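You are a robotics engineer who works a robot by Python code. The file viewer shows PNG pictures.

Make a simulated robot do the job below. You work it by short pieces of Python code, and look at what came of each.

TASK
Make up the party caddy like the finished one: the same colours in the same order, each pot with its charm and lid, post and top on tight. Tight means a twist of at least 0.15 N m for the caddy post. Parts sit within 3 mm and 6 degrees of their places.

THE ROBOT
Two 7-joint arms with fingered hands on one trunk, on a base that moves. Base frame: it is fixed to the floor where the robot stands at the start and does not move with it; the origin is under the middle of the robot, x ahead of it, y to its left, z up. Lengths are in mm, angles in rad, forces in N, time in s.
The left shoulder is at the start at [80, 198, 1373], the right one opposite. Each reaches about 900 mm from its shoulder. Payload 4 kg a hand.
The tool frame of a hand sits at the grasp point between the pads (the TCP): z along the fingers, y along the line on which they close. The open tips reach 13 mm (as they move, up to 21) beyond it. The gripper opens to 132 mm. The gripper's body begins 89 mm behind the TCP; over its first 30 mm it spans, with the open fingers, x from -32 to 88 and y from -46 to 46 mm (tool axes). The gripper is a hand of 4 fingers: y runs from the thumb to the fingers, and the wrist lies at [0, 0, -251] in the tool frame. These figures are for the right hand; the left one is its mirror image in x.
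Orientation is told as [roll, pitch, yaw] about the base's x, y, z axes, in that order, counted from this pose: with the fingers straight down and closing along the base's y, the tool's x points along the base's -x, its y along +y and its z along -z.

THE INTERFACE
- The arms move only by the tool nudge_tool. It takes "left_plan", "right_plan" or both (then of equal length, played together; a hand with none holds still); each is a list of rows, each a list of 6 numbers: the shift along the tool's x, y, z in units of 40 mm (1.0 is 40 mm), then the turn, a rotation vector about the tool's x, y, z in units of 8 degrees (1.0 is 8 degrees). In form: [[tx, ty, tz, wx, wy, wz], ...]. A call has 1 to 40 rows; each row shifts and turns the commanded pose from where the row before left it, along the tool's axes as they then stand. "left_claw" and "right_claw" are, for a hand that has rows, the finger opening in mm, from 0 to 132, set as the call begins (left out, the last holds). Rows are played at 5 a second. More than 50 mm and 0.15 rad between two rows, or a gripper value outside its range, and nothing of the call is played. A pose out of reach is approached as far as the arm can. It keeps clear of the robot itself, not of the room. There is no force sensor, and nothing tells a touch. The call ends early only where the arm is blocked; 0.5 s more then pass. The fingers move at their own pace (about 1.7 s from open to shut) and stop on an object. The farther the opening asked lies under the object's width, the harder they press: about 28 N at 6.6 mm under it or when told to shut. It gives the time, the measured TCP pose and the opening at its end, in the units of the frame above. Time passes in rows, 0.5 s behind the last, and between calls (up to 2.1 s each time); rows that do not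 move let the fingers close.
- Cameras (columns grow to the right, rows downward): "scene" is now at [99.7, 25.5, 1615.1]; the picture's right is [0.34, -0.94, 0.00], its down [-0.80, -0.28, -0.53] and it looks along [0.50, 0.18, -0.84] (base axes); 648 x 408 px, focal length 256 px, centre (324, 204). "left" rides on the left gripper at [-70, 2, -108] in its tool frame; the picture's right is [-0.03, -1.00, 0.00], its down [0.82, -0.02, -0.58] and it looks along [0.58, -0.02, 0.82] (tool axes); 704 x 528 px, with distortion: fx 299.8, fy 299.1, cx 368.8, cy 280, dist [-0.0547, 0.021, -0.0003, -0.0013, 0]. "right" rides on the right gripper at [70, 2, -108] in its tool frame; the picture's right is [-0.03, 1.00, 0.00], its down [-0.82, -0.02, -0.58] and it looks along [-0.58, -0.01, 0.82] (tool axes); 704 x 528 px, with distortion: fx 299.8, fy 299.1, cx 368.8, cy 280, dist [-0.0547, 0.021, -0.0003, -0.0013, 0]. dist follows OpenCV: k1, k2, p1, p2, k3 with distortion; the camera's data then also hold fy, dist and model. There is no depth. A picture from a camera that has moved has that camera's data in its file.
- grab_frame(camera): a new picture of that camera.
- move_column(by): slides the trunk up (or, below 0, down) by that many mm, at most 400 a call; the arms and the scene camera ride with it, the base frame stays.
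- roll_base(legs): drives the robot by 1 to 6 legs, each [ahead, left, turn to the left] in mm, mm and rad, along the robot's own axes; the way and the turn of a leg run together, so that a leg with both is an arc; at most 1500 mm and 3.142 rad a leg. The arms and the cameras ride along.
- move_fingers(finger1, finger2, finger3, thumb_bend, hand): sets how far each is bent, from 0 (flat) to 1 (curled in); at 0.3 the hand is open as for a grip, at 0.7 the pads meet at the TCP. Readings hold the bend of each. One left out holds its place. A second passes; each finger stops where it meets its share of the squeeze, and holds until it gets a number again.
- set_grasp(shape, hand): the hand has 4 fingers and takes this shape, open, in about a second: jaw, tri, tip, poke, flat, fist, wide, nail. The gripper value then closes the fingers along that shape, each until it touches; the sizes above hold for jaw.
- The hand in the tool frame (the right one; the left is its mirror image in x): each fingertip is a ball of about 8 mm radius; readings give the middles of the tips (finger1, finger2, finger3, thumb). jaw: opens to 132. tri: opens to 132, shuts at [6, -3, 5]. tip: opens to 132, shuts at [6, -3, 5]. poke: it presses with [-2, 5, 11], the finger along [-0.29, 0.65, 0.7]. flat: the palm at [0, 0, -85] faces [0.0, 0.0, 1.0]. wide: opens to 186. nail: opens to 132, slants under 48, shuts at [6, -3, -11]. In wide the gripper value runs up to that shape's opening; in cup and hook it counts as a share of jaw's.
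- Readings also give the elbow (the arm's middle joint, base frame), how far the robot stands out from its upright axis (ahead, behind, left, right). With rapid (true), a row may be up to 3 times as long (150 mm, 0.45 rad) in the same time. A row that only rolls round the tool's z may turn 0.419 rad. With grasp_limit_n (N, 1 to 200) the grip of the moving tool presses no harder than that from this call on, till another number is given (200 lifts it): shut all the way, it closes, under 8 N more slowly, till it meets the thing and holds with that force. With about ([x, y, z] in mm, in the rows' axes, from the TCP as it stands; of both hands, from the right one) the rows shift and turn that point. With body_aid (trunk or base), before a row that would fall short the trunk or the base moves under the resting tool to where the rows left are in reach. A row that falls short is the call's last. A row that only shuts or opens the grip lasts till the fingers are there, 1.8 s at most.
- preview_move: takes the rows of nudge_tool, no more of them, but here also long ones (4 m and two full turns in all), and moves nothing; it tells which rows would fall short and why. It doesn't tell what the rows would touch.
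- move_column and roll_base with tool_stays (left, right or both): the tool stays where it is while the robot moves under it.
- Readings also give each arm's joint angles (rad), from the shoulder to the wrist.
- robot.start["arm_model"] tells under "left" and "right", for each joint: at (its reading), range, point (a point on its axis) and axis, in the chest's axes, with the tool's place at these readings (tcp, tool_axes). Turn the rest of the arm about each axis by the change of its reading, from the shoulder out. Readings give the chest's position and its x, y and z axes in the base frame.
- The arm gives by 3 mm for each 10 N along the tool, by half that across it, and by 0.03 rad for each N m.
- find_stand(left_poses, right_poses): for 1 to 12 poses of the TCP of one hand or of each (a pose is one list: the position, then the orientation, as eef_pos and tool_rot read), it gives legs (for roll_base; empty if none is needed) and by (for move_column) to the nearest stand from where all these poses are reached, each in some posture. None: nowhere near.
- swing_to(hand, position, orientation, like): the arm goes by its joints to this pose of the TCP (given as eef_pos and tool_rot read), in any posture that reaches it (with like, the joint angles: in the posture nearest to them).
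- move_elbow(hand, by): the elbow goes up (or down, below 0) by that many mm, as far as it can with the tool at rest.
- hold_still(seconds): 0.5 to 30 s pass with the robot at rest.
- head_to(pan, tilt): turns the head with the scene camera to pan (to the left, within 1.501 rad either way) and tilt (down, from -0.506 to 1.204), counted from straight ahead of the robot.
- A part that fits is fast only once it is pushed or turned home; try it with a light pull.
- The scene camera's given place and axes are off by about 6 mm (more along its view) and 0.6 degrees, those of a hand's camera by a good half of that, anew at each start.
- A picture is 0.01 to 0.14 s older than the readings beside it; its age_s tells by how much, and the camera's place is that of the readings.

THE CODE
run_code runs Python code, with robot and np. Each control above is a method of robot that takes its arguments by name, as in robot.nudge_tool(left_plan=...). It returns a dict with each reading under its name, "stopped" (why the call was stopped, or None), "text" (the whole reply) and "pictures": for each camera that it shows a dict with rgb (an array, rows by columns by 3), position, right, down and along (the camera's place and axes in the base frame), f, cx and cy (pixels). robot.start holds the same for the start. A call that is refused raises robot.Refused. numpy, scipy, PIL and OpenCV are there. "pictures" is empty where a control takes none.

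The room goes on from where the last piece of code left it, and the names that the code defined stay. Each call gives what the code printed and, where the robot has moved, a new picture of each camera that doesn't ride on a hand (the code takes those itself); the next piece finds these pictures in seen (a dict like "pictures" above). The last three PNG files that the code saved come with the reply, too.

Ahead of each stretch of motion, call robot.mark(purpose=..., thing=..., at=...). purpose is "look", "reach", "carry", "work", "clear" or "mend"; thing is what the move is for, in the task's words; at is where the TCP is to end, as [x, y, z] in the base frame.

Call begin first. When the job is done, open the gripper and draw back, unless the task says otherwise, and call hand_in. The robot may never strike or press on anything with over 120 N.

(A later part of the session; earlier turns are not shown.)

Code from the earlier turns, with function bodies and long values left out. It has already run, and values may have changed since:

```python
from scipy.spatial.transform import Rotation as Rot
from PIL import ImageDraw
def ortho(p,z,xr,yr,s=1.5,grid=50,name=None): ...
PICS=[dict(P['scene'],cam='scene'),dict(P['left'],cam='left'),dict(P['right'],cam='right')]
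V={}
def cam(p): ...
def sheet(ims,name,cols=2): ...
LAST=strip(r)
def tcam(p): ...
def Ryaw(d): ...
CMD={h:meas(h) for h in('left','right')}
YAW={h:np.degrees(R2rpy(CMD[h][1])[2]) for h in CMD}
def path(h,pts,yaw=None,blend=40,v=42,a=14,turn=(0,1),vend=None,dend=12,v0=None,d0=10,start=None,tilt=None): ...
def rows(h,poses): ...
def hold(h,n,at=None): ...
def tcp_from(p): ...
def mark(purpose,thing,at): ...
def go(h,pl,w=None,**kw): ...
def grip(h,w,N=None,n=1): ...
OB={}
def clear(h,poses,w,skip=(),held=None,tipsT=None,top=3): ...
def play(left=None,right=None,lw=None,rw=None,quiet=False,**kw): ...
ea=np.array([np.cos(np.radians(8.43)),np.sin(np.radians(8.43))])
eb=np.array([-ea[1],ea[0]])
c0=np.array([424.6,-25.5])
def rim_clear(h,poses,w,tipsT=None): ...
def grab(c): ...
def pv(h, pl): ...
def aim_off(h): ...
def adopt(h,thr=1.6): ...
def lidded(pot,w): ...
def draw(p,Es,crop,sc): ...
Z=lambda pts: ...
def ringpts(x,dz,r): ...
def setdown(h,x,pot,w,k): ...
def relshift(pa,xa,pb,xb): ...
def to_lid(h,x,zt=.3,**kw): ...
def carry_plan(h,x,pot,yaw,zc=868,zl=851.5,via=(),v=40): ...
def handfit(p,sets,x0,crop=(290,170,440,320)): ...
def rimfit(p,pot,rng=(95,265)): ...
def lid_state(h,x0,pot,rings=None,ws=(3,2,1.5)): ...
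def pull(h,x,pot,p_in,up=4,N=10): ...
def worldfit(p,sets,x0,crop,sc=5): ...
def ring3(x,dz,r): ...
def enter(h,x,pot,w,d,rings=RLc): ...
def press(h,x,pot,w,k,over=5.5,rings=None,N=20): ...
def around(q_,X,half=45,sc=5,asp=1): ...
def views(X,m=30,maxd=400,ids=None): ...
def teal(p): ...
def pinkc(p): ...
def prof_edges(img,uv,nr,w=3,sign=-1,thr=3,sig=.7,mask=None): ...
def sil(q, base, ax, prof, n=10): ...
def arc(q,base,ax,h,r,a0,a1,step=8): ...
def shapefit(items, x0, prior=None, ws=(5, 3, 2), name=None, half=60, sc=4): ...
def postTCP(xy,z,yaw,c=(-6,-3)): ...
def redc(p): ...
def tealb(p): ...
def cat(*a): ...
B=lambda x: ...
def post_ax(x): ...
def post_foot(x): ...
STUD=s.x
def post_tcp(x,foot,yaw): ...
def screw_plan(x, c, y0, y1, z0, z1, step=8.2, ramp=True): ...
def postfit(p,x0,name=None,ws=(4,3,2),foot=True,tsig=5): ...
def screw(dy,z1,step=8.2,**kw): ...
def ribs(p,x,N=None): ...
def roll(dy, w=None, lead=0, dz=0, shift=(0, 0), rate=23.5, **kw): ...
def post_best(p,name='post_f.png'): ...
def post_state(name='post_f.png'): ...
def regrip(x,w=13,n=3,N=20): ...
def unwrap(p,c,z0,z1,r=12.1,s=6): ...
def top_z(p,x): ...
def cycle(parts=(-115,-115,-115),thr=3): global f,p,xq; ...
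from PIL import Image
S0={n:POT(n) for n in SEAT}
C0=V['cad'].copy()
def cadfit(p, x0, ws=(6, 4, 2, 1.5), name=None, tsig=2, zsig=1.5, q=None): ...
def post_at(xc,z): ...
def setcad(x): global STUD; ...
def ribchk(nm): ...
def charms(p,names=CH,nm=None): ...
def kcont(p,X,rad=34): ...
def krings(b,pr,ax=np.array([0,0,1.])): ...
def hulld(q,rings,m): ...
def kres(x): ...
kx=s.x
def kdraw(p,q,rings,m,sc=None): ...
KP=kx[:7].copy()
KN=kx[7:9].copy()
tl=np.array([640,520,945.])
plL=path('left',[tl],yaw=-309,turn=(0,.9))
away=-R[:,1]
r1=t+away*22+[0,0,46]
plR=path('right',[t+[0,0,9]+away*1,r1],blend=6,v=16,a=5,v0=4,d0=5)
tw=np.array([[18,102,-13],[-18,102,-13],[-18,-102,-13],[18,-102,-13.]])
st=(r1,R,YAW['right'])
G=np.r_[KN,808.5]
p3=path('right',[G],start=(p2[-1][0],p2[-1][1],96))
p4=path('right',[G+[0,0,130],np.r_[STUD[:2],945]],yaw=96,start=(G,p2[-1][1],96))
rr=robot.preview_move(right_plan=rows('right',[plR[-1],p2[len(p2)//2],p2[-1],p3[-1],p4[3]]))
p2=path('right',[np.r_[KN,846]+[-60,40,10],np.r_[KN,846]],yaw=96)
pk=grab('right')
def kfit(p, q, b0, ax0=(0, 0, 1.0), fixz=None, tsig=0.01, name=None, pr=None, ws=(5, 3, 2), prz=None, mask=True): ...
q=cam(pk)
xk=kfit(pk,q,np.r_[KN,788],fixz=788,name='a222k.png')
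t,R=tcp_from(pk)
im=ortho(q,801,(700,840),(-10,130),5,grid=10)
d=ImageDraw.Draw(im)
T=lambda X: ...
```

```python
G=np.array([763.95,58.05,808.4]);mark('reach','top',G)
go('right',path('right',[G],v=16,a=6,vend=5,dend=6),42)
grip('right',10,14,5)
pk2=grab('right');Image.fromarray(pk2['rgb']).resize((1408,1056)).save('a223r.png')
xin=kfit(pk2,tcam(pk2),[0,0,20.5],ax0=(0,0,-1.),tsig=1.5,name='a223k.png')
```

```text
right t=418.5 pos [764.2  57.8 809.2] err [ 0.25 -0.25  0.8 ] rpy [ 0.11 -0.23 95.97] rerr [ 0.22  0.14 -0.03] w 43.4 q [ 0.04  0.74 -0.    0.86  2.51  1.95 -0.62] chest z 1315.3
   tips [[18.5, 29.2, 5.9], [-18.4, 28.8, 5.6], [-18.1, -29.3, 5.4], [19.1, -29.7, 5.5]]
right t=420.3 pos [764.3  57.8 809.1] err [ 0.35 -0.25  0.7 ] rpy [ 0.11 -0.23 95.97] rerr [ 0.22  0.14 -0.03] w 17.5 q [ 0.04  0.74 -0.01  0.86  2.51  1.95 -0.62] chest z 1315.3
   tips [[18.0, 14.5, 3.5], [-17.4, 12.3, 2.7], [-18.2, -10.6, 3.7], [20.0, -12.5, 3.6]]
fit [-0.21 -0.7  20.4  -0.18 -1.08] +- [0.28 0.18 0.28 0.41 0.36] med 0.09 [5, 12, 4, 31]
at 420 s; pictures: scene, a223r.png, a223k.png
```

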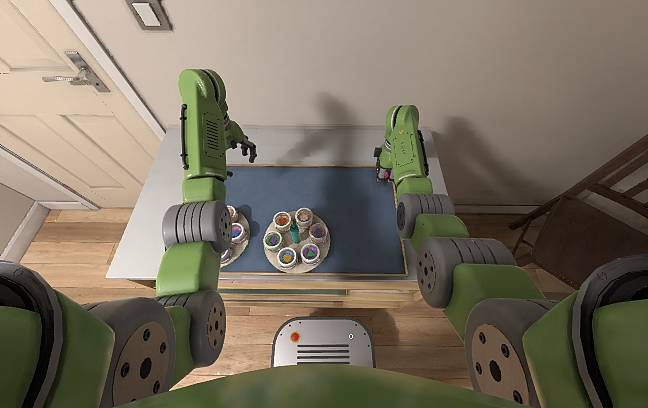

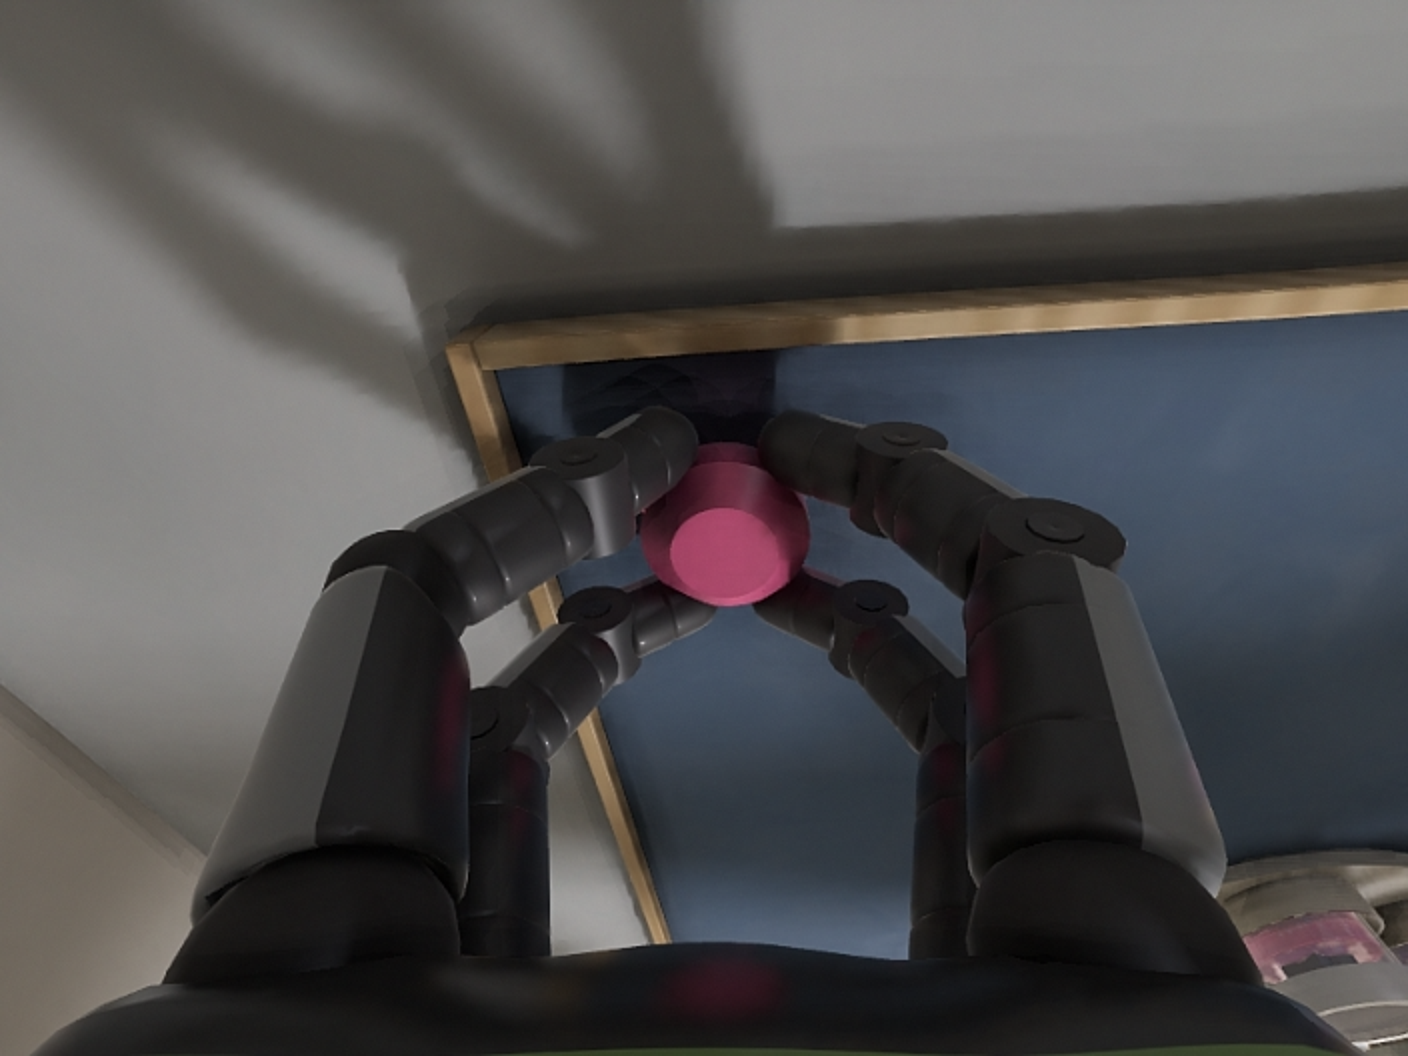

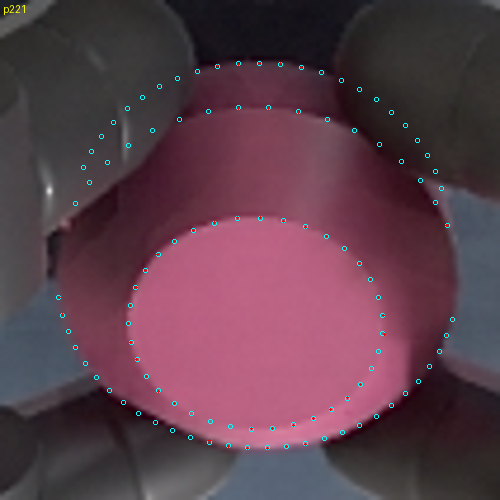

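```python
t,R=CMD['right'];tg=np.r_[STUD[:2],965.]
pl=path('right',[t+[0,0,70],[600,205,975],tg],yaw=110,blend=50,v0=10,d0=8,turn=(.2,1),vend=14,dend=15)
print(len(pl),pv('right',pl),clear('right',pl,18,skip=('knob',),held=(18,21)))
mark('carry','top',tg);go('right',pl);adopt('right')
pk3=grab('right');Image.fromarray(pk3['rgb']).resize((1408,1056)).save('a224r.png')
xin=kfit(pk3,tcam(pk3),xin,ax0=(0,0,-1.),tsig=1.5,name='a224k.png')
print(cadfit(pk3,[*V['cad'],0,11.25,0,0],name='a224f.png'))
```

```text
15 ok [('post', 42.2), ('pink', 106.2), ('orange', 106.3)]
right t=423.9 pos [476.3 313.9 966.4] err [-0.9 -0.2  1.4] rpy [ -0.06   0.   110.01] rerr [ 0.02 -0.05  0.01] w 16.5 q [-0.72 -0.19  1.28  0.98  1.83  2.88 -0.78] chest z 1314.3
   tips [[17.3, 12.8, 2.7], [-17.4, 12.3, 2.7], [-18.2, -10.6, 3.7], [18.8, -14.3, 3.7]]
fit [ 0.03 -0.58 20.4  -1.25 -0.05] +- [0.29 0.23 0.33 0.51 0.34] med 0.15 [6, 10, 3, 29]
cadfit p 222 [477.37 315.87  -0.04  11.25   2.54   1.37] med 0.36 [('pink', 65), ('blue', 36), ('orange', 77), ('yellow', 38), ('purple', 88)]
[477.37 315.87  -0.04  11.25   2.54   1.37]
at 424 s; pictures: scene, a224r.png, a224k.png, a224f.png
```

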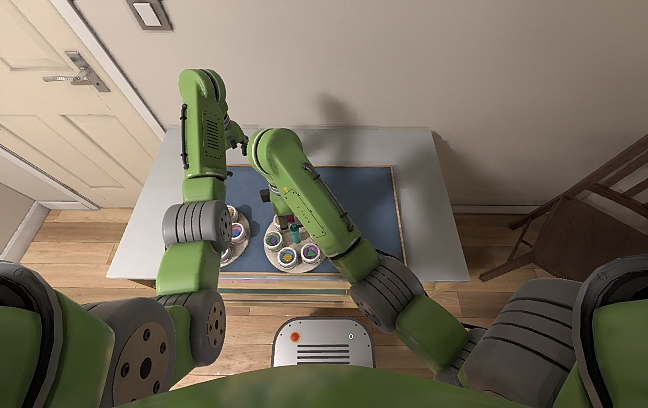

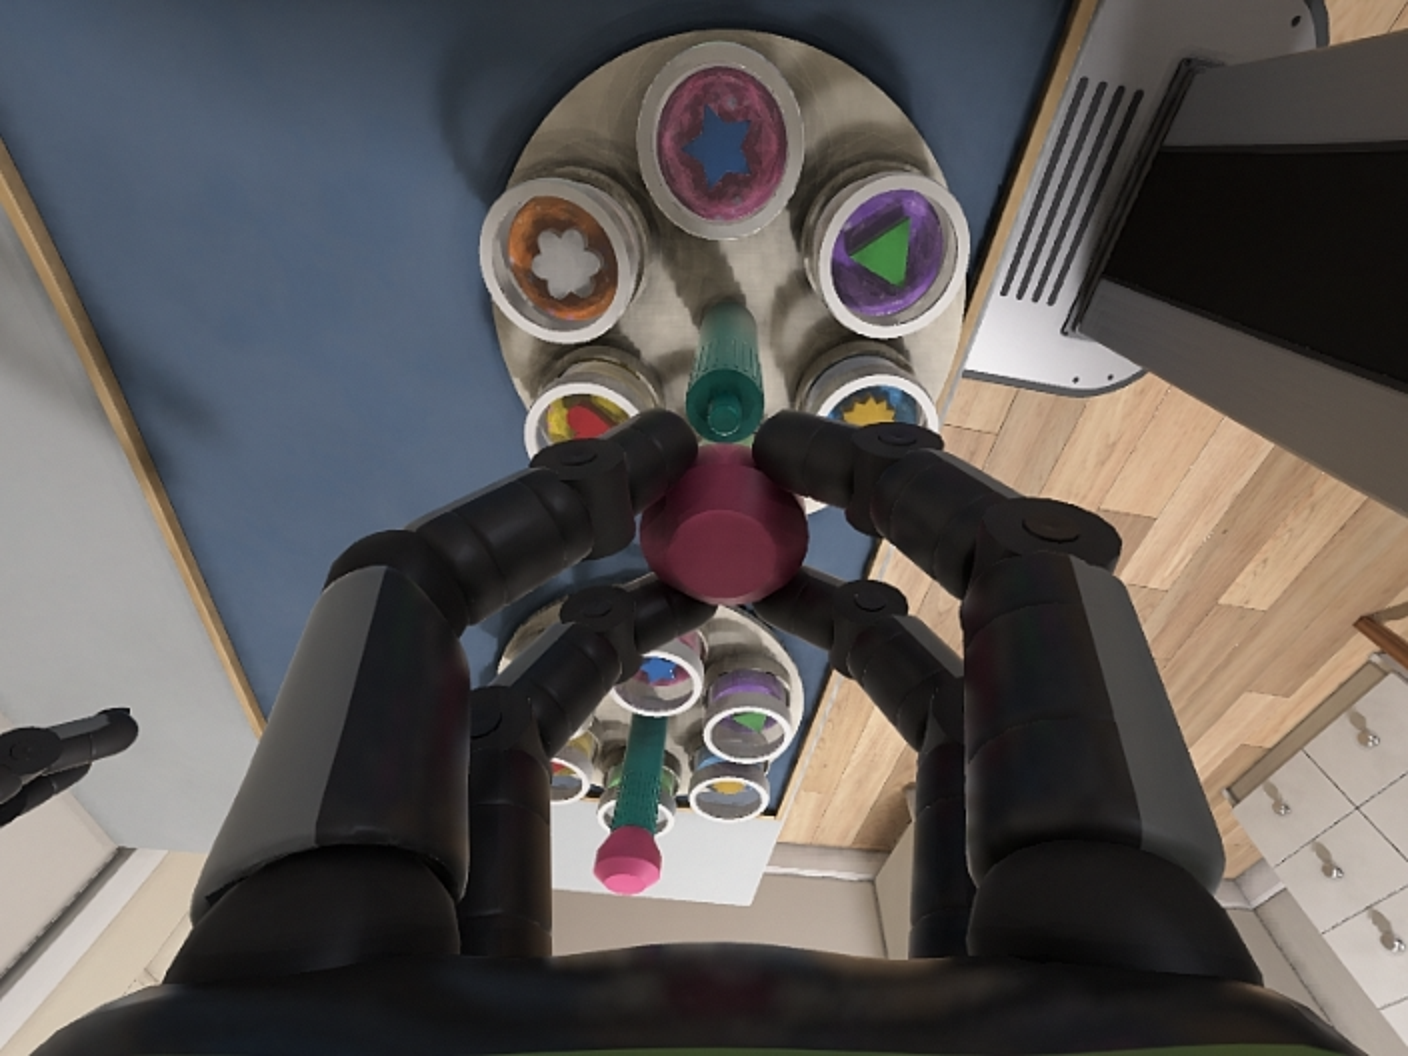

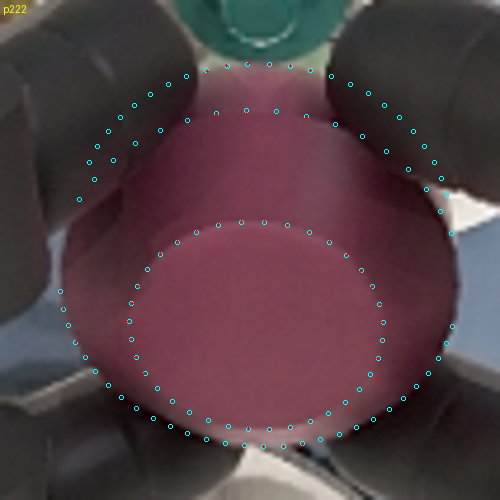

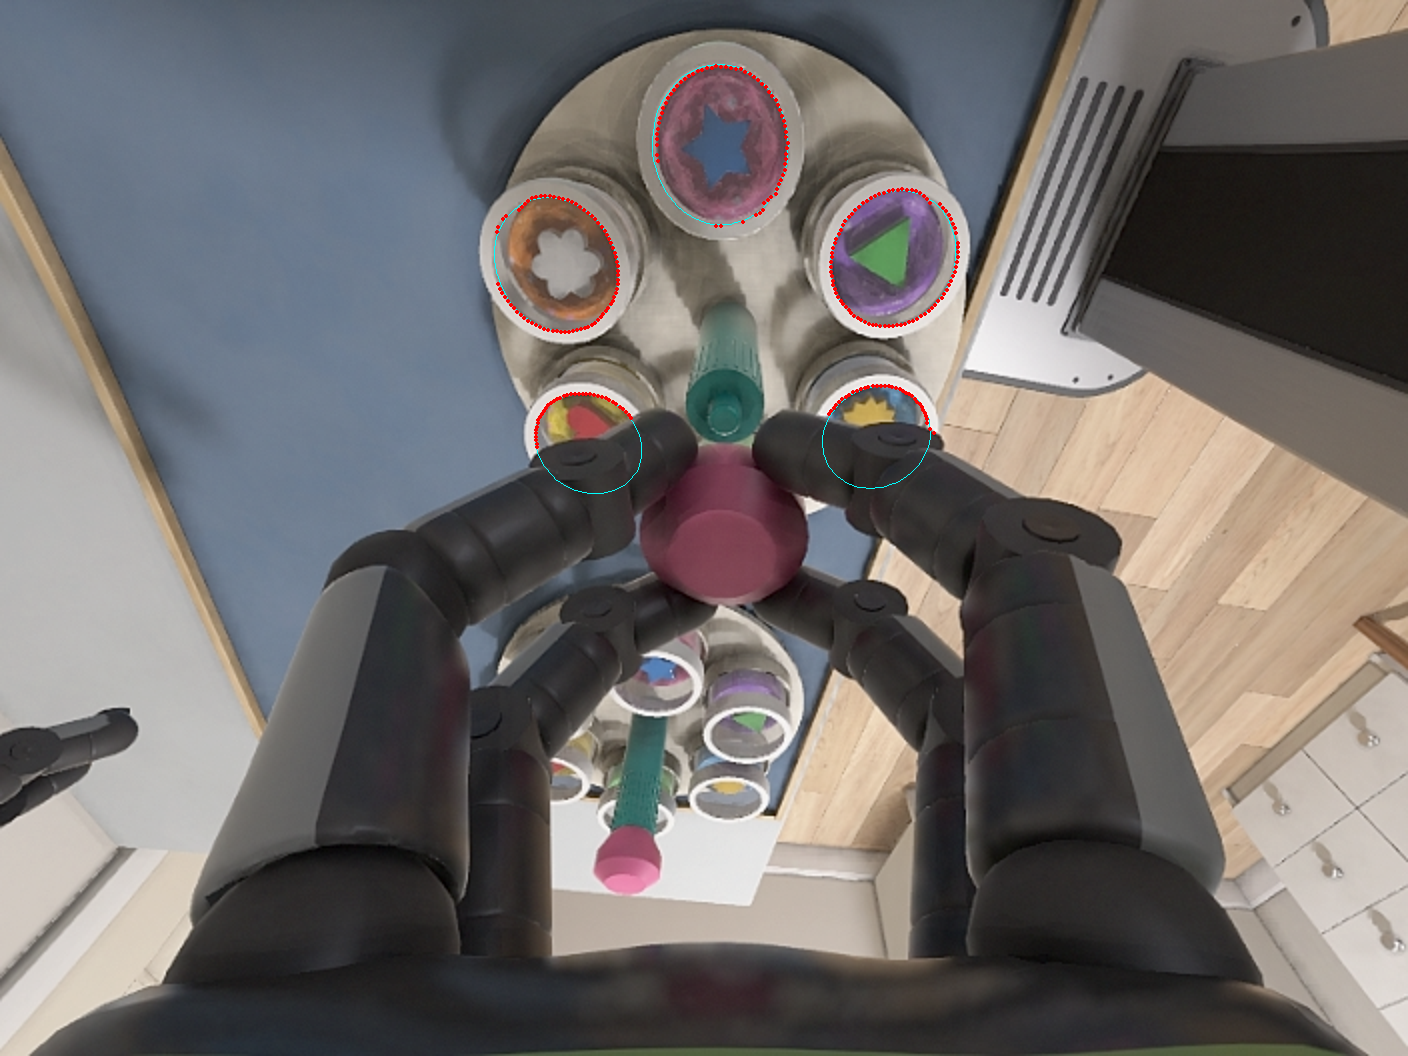

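```python
def cadfit2(p,x0,ws=(3,2,1.5),name=None,tsig=.3,zsig=1.5,plate=True):
    q=cam(p);x=np.array(x0,float);G=p['rgb'].astype(np.float32);Gm=G.min(2);Gr=G[...,0]
    def F(x,c,h):
        Rm=Rot.from_rotvec(np.radians([x[4],x[5],0])).as_matrix()@Rot.from_euler('z',x[3],degrees=True).as_matrix()
        return q,Rm@np.r_[c,h-790]+[x[0],x[1],790+x[2]],Rm[:,2]
    def vis(fn):
        uv=fn(x)[0];k=(uv[:,0]>8)&(uv[:,0]<695)&(uv[:,1]>8)&(uv[:,1]<519)
        return (lambda x:tuple(a[k] for a in fn(x))) if k.sum()>4 else None
    items=[]
    for n in S0:
        c=S0[n]-C0
        for sg,fn in((1,lambda x,c=c:arc(*F(x,c,839.2),0,22.65,-180,174,6)),(-1,lambda x,c=c:arc(*F(x,c,839.2),0,27.24,-180,174,6))):
            fn=vis(fn)
            if fn: items.append((p,Gm,sg,4,fn))
    if plate:
        fn=vis(lambda x:arc(*F(x,[0,0],795.9),0,V['Rpl'][0],-180,177,3))
        if fn: items.append((p,Gr,-1,8,fn))
    return shapefit(items,x,prior=lambda x:np.r_[x[4:]/tsig,x[2]/zsig],ws=ws,name=name)
xc=cadfit2(pk3,[*V['cad'],0,11.25,0,0],name='a225f.png');xc2=cadfit2(pk3,xc,tsig=3)
print('left view for comparison');cadfit2(PICS[219],[*V['cad'],0,11.25,0,0],tsig=3)
q=cam(pk3);t,R=tcp_from(pk3);print('tcp seen',t,t-CMD['right'][0])
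ims=[ortho(q,z,(457,497),(294,334),14,grid=5) for z in(891.8,901.5)];sheet(ims,'a225o.png',2)
```

```text
fit [478.85 313.55   0.11  11.12   0.01  -0.37] +- [0.05 0.05 0.12 0.03 0.07 0.07] med 0.33 [20, 60, 0, 0, 25, 26, 59, 53, 26, 27, 59, 57, 66]
fit [478.83 313.6    0.21  11.13   0.11  -0.32] +- [0.05 0.05 0.12 0.03 0.08 0.07] med 0.3 [20, 60, 0, 0, 25, 26, 59, 54, 26, 27, 59, 57, 67]
left view for comparison
fit [477.28 314.17  -0.16  11.2    0.04  -0.19] +- [0.05 0.04 0.07 0.02 0.06 0.06] med 0.27 [60, 48, 50, 50, 60, 59, 46, 42, 60, 58, 50, 47, 59]
tcp seen [476.66 313.13 967.85] [-0.54 -0.97  2.85]
at 424 s; pictures: a225f.png, a225o.png
```

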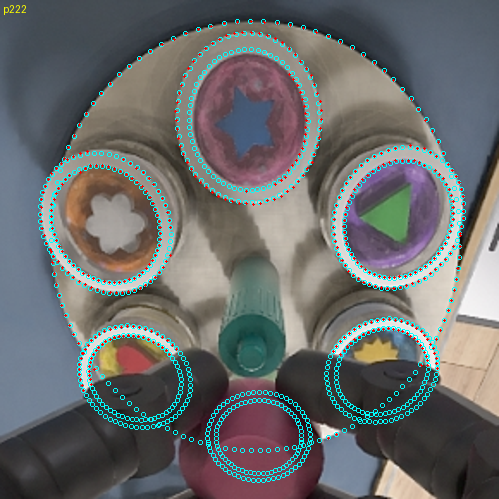

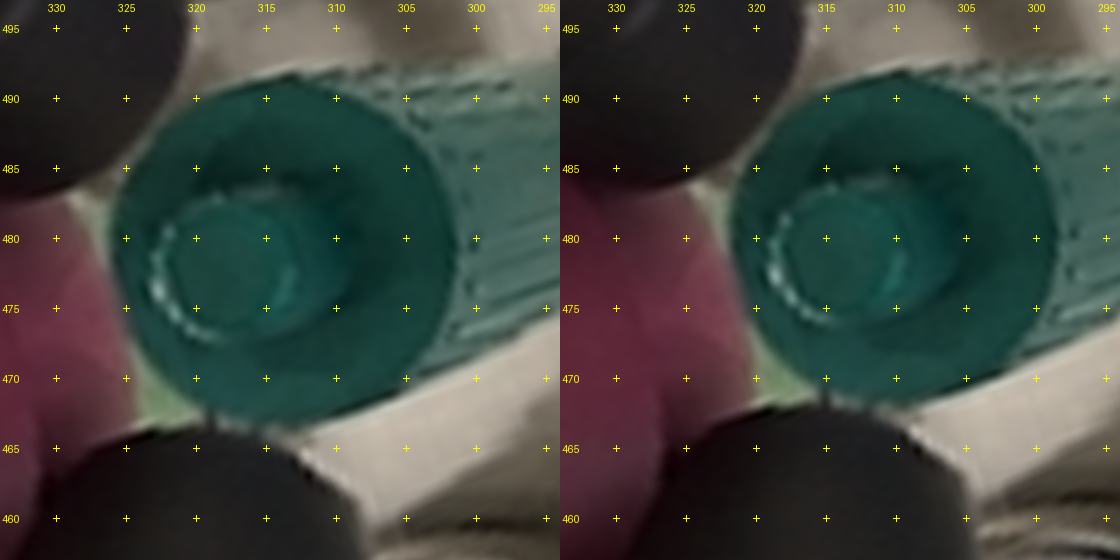

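```python
tg=np.array([478.95,314.4,924.]);mark('carry','top',tg)
go('right',path('right',[tg+[0,0,20],tg],blend=8,v=14,a=6,vend=5,dend=6))
def knobstate(nm,x0=None):
    global xin,xc
    p=grab('right');xin=kfit(p,tcam(p),xin,ax0=(0,0,-1.),tsig=1.0,name=nm+'k.png',ws=(4,3,2))
    xc=cadfit2(p,xc,tsig=2,name=nm+'f.png',ws=(4,3,2,1.5));t,R=tcp_from(p);b=t+R@xin[:3];ax=R@Rot.from_rotvec(np.radians([xin[3],xin[4],0])).as_matrix()@[0,0,-1]
    P_=post_at(xc,900);print('knob base',b,'post',P_,'off',b[:2]-P_[:2],'base z rel %.2f'%(b[2]-xc[2]-np.radians(xc[3])*0),'tilt',np.degrees(ax[:2]),'caddy tilt',xc[4:],'seen-cmd',t-CMD['right'][0]);return p,b,P_
p,b,P_=knobstate('a226')
```

```text
right t=426.3 pos [479.2 314.8 925.2] err [0.25 0.4  1.2 ] rpy [ -0.06  -0.11 110.01] rerr [ 0.13 -0.01  0.01] w 17.3 q [-0.71 -0.2   1.2   0.99  2.06  2.62 -0.56] chest z 1313.0
   tips [[17.3, 12.8, 2.7], [-17.4, 12.3, 2.7], [-18.2, -10.6, 3.7], [19.8, -13.4, 4.4]]
fit [ 0.06 -0.72 20.19 -0.5  -0.07] +- [0.29 0.24 0.34 0.51 0.32] med 0.22 [5, 11, 4, 31]
fit [478.09 314.48  -0.3   11.05   0.26  -0.2 ] +- [0.04 0.04 0.08 0.03 0.06 0.05] med 0.31 [14, 58, 6, 12, 13, 27, 59, 54, 12, 21, 59, 60, 62]
knob base [480.77 314.61 905.26] post [477.7  313.97 899.7 ] off [3.07 0.63] base z rel 905.56 tilt [0.44 0.01] caddy tilt [ 0.26 -0.2 ] seen-cmd [ 1.1  -0.01  1.44]
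at 426 s; pictures: scene, a226k.png, a226f.png
```

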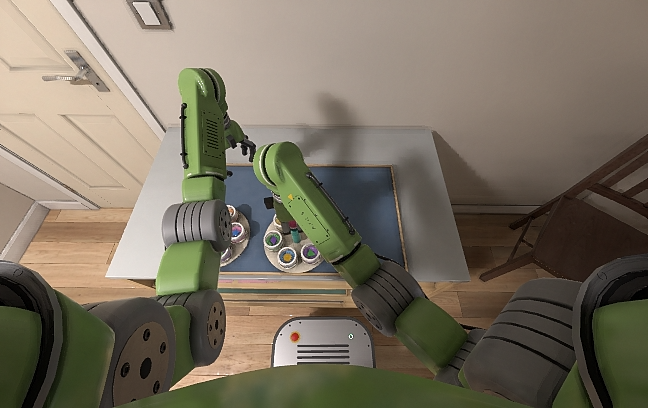

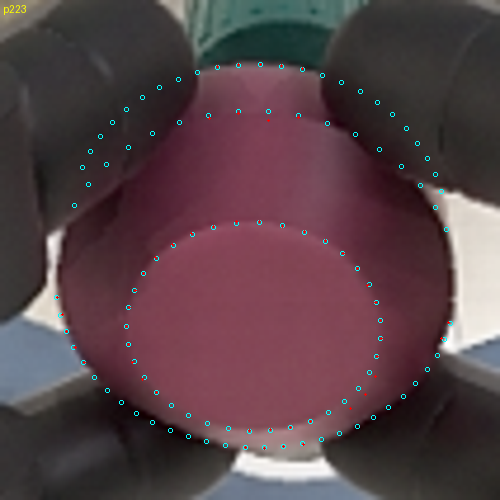

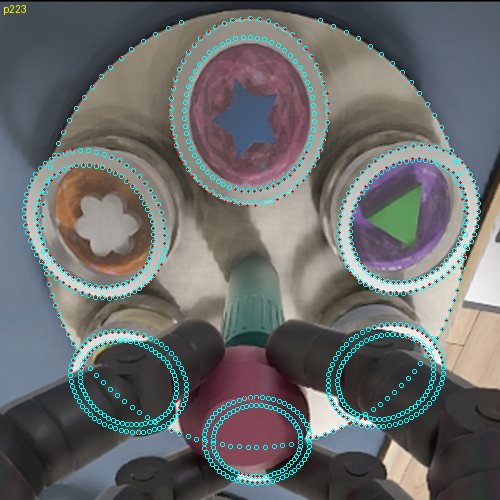

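```python
def postdirect(p,xc,top=False,name=None):
    q=cam(p);ax=Rot.from_rotvec(np.radians([xc[4],xc[5],0])).as_matrix()[:,2];b0=post_at(xc,795.9);R_=redc(p);G=p['rgb'].astype(np.float32).mean(2)
    F=lambda x:(q,b0+[x[0],x[1],x[2]],ax)
    items=[(p,R_,1,1.,lambda x:sil(*F(x),[(8,12,40,12)],8)),(p,R_,1,1.,lambda x:sil(*F(x),[(55,12.4,80 if not top else 92,12.4)],8)),(p,G,-1,1.,lambda x:arc(*F(x),96,12,-50,50,7)[0:1]+(-arc(*F(x),96,12,-50,50,7)[1],))]
    if top: items.append((p,R_,1,1.,lambda x:arc(*F(x),96,12,95,265,7)))
    mk=p.pop('mask',None)
    try: x=shapefit(items,[0,0,0],prior=lambda x:[x[2]*10],ws=(4,3,2),name=name)
    finally: p['mask']=mk
    return b0+[x[0],x[1],0]+ax*104
A=postdirect(pk3,xc2,True,'a227a.png');B=postdirect(p,xc,False,'a227b.png');print(A,post_at(xc2,900),B,post_at(xc,900),b[:2]-B[:2])
```

```text
fit [0.48 0.1  0.02] +- [0.09 0.11 0.06] med 0.49 [15, 13, 15, 25]
fit [ 0.41 -0.07  0.  ] +- [0.1  0.11 0.05] med 0.4 [15, 10, 12]
[478.69 313.5  900.1 ] [478.21 313.4  900.2 ] [478.11 313.9  899.6 ] [477.7  313.97 899.7 ] [2.66 0.7 ]
at 426 s; pictures: a227a.png, a227b.png
```

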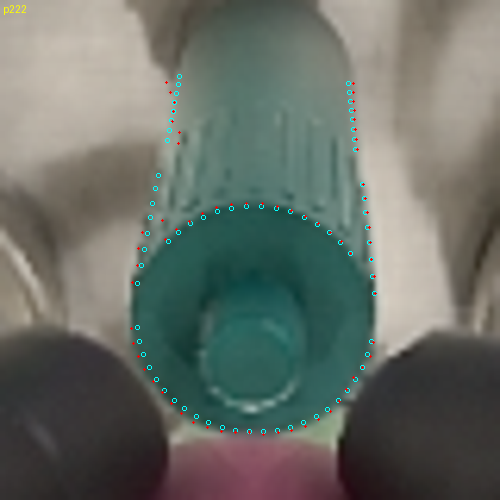

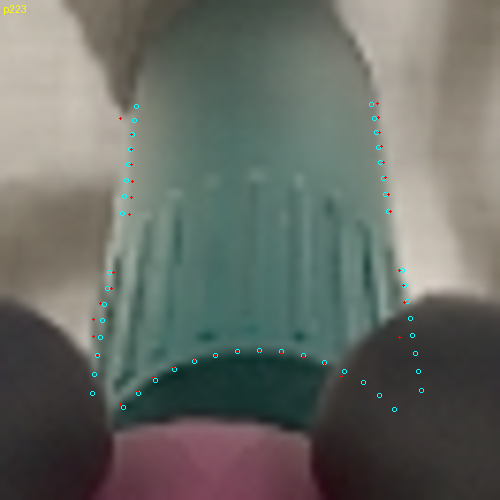

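```python
tg=CMD['right'][0]+[-2.45,-.65,-1];mark('carry','top',tg)
go('right',path('right',[tg],v=2,a=2))
p,b,P_=knobstate('a228');B=postdirect(p,xc,False,'a228b.png');print(b[:2]-B[:2])
```

```text
right t=427.2 pos [477.8 314.9 925. ] err [1.3  1.15 2.  ] rpy [ -0.06  -0.11 110.01] rerr [ 0.13 -0.01  0.01] w 17.3 q [-0.72 -0.21  1.19  1.    2.06  2.62 -0.55] chest z 1313.0
   tips [[17.3, 12.8, 2.7], [-17.4, 12.3, 2.7], [-18.2, -10.6, 3.7], [19.8, -13.4, 4.4]]
fit [ 0.14 -0.77 20.16 -0.4  -0.03] +- [0.28 0.22 0.33 0.48 0.3 ] med 0.16 [5, 11, 3, 31]
fit [479.47 315.04  -1.5   11.11   0.26  -0.31] +- [0.04 0.04 0.08 0.03 0.06 0.05] med 0.31 [14, 57, 6, 14, 10, 26, 57, 53, 13, 21, 59, 59, 62]
knob base [479.58 314.44 902.92] post [478.87 314.55 898.49] off [ 0.71 -0.11] base z rel 904.43 tilt [ 0.29 -0.04] caddy tilt [ 0.26 -0.31] seen-cmd [2.28 0.51 0.08]
fit [ 0.41 -0.12  0.  ] +- [0.1  0.11 0.05] med 0.28 [15, 9, 11]
[0.3  0.01]
at 427 s; pictures: scene, a228k.png, a228f.png, a228b.png
```

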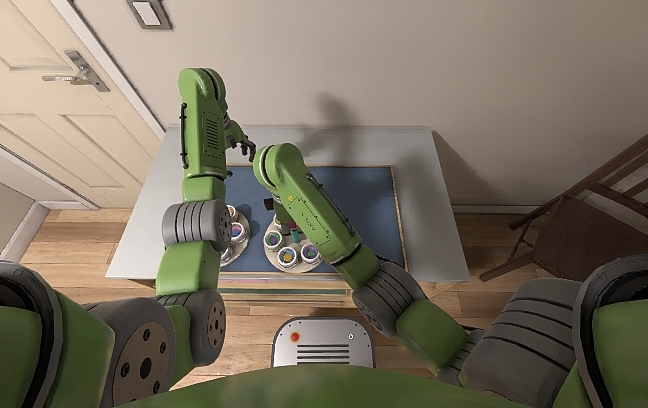

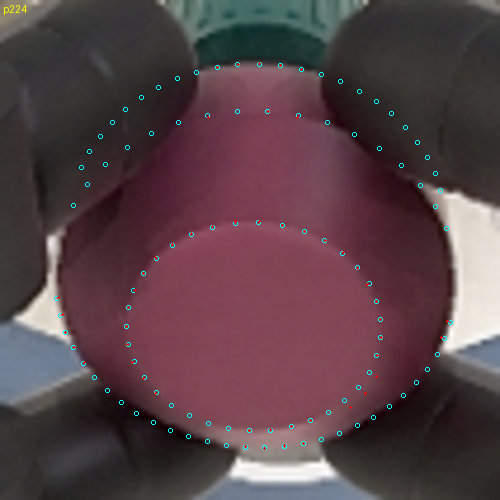

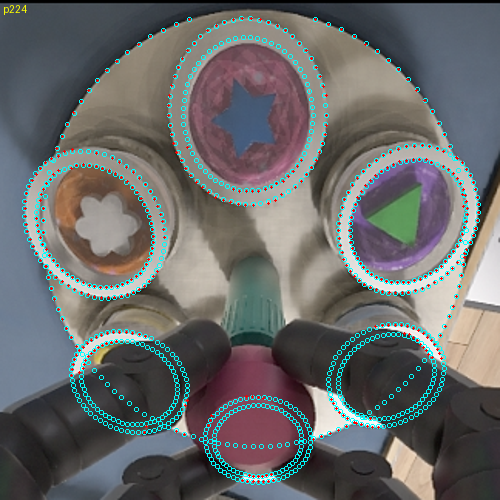

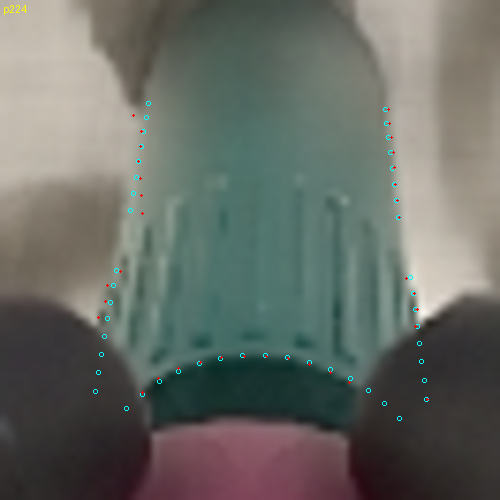

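```python
tg=CMD['right'][0]+[-.3,0,-12.6];mark('carry','top',tg)
go('right',path('right',[tg],v=2.2,a=2))
p,b,P_=knobstate('a229')
```

```text
right t=428.9 pos [478.1 314.2 911.8] err [1.9  0.45 1.4 ] rpy [ -0.06  -0.11 110.12] rerr [ 0.13 -0.01  0.12] w 17.3 q [-0.72 -0.2   1.14  1.02  2.09  2.58 -0.52] chest z 1313.0
   tips [[17.3, 12.8, 2.7], [-17.4, 12.3, 2.7], [-18.2, -10.6, 3.7], [19.8, -13.4, 4.4]]
fit [-0.02 -0.46 20.18 -0.82 -0.07] +- [0.28 0.27 0.33 0.58 0.3 ] med 0.14 [5, 10, 4, 31]
fit [479.1  314.59  -0.58  11.07   0.23  -0.31] +- [0.04 0.04 0.07 0.03 0.05 0.05] med 0.33 [13, 54, 11, 13, 15, 26, 59, 52, 14, 26, 60, 58, 58]
knob base [479.27 314.36 891.95] post [478.51 314.15 899.42] off [0.75 0.21] base z rel 892.53 tilt [0.73 0.04] caddy tilt [ 0.23 -0.31] seen-cmd [2.61 0.37 1.73]
at 429 s; pictures: scene, a229k.png, a229f.png
```

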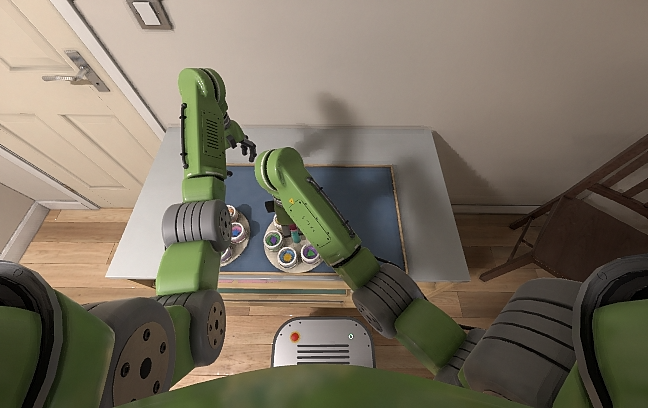

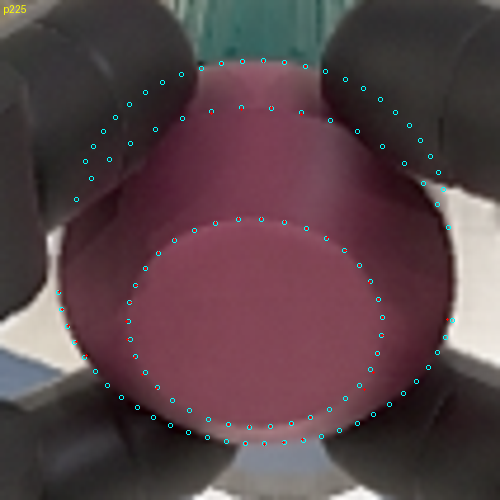

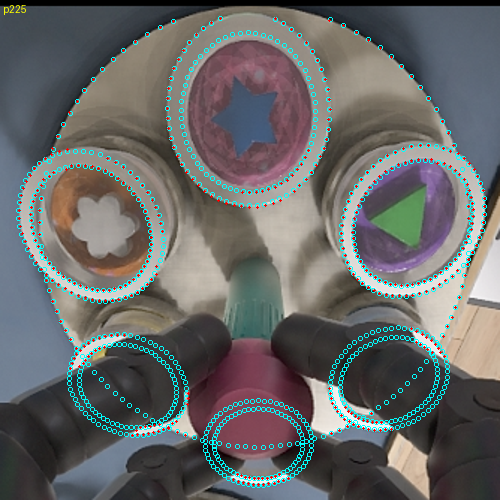

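```python
Z0=CMD['right'][0].copy();tg=Z0+[0,0,-7.5];mark('work','top',tg)
go('right',path('right',[tg],v=2,a=2)+hold('right',1,at=(tg,CMD['right'][1],YAW['right'])))
p,b,P_=knobstate('a230')
```

```text
right t=430.4 pos [477.6 315.  910.4] err [1.4  1.25 7.5 ] rpy [ -0.4   -0.23 110.01] rerr [ 0.35 -0.3   0.01] w 18.0 q [-0.71 -0.19  1.12  1.03  2.11  2.56 -0.51] chest z 1313.2
   tips [[17.3, 12.8, 2.7], [-17.4, 12.3, 2.7], [-18.2, -10.6, 3.7], [19.0, -13.9, 2.9]]
fit [-0.18 -0.31 19.61 -0.52  0.16] +- [0.28 0.22 0.32 0.48 0.3 ] med 0.13 [5, 12, 2, 31]
fit [478.23 315.06  -0.46  10.98   0.32  -0.18] +- [0.04 0.04 0.06 0.03 0.05 0.05] med 0.31 [14, 50, 12, 15, 16, 25, 59, 51, 13, 25, 60, 58, 56]
knob base [478.46 315.59 890.53] post [477.89 314.45 899.54] off [0.57 1.14] base z rel 890.99 tilt [ 0.25 -0.07] caddy tilt [ 0.32 -0.18] seen-cmd [1.96 1.43 7.24]
at 430 s; pictures: scene, a230k.png, a230f.png
```

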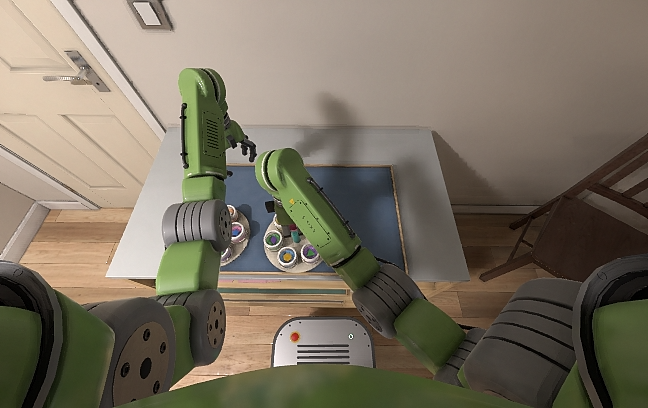

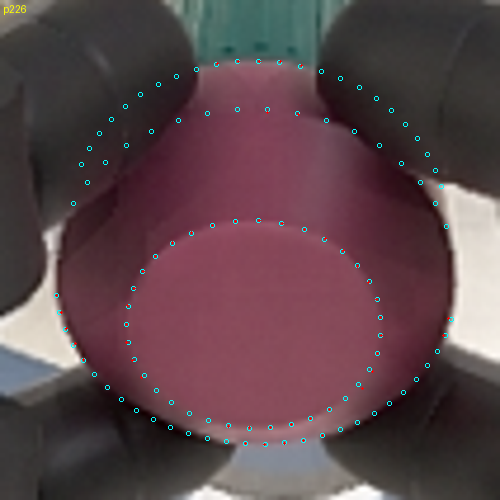

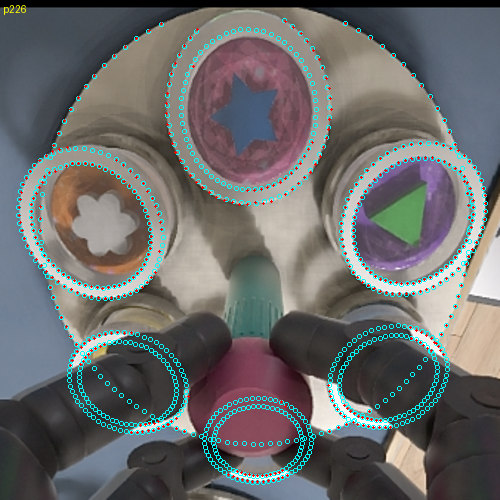

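```python
tg=Z0+[0,0,2.6];mark('work','top',tg)
go('right',path('right',[tg],v=3,a=2,vend=1.5,dend=4))
p,b,P_=knobstate('a231')
```

```text
right t=431.9 pos [476.9 313.4 911.2] err [ 0.7  -0.35 -1.8 ] rpy [  0.    -0.11 109.95] rerr [ 0.11  0.04 -0.05] w 17.4 q [-0.71 -0.2   1.15  1.03  2.09  2.58 -0.52] chest z 1311.8
   tips [[17.3, 12.8, 2.7], [-18.0, 11.9, 3.5], [-18.2, -10.6, 3.7], [19.0, -13.9, 2.9]]
fit [-0.16 -0.45 20.86 -0.22  0.11] +- [0.3  0.19 0.35 0.42 0.31] med 0.16 [5, 11, 4, 30]
fit [477.57 311.23  -0.55  10.7    0.01  -0.53] +- [0.04 0.04 0.07 0.03 0.05 0.04] med 0.37 [16, 53, 12, 13, 16, 26, 58, 53, 12, 23, 60, 58, 64]
knob base [477.28 311.8  890.71] post [476.55 311.22 899.44] off [0.73 0.58] base z rel 891.26 tilt [0.22 0.1 ] caddy tilt [ 0.01 -0.53] seen-cmd [ 0.73 -2.29 -1.43]
at 432 s; pictures: scene, a231k.png, a231f.png
```

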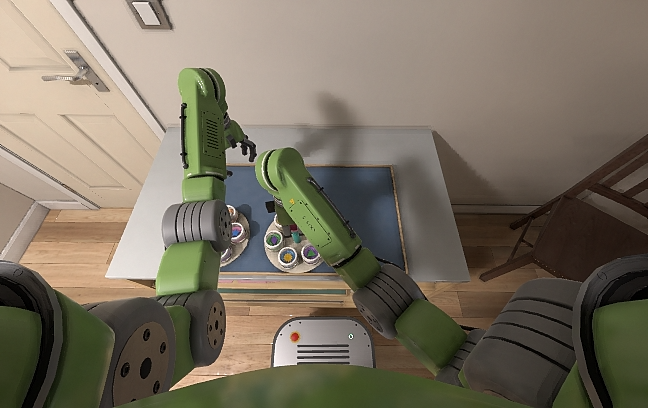

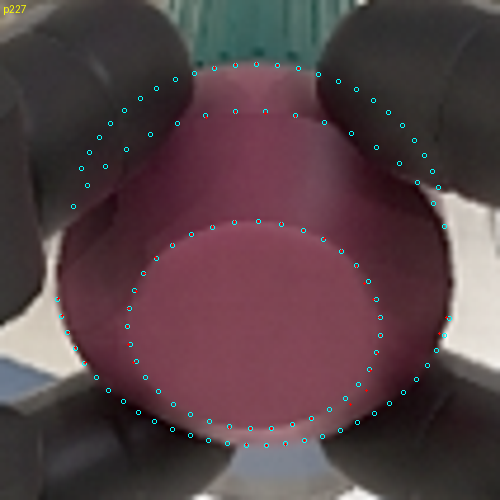

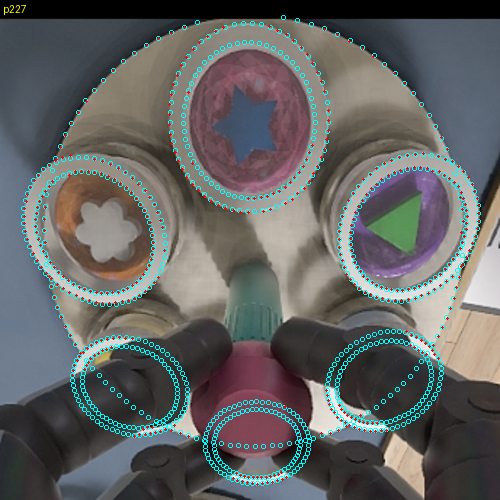

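```python
tg=Z0+[0,0,-.8];mark('work','top',tg)
go('right',path('right',[tg],v=1.5,a=1.5))
up=tg+[0,0,75];mark('clear','top',up)
go('right',hold('right',2)+path('right',[up],v=22,a=7),60);adopt('right')
pf=grab('right');Image.fromarray(pf['rgb']).resize((1408,1056)).save('a232r.png')
xc=cadfit2(pf,xc,tsig=2,ws=(5,3,2,1.5),name='a232f.png')
q=cam(pf);xk=kfit(pf,q,post_at(xc,891.6),tsig=1.,name='a232k.png');print(xk[:3]-post_at(xc,891.6))
```

```text
right t=433.0 pos [477.3 313.8 910.8] err [1.1  0.05 1.2 ] rpy [ -0.29  -0.11 109.89] rerr [ 0.21 -0.23 -0.11] w 17.5 q [-0.71 -0.2   1.14  1.03  2.1   2.57 -0.52] chest z 1312.7
   tips [[17.3, 12.8, 2.7], [-18.0, 11.9, 3.5], [-18.2, -10.6, 3.7], [19.0, -13.9, 2.9]]
right t=436.1 pos [478.  314.5 986. ] err [1.8  0.75 1.4 ] rpy [ -0.17  -0.11 109.89] rerr [ 0.17 -0.12 -0.11] w 60.2 q [-0.72 -0.23  1.47  0.8   1.93  2.77 -0.68] chest z 1318.0
   tips [[18.3, 37.6, 5.2], [-18.0, 37.9, 5.0], [-17.7, -38.9, 4.6], [18.3, -37.5, 5.2]]
fit [477.97 311.76  -0.47  10.7   -0.26  -0.44] +- [0.03 0.15 0.22 0.06 0.16 0.06] med 0.85 [23, 15, 29, 27, 16, 15, 16, 33, 21, 25, 20, 20, 30]
fit [479.77 314.52 889.89   0.58   0.04] +- [0.15 0.24 0.42 0.41 0.37] med 0.1 [24, 29, 14, 34]
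[ 2.58  2.29 -1.23]
at 436 s; pictures: scene, a232r.png, a232f.png, a232k.png
```

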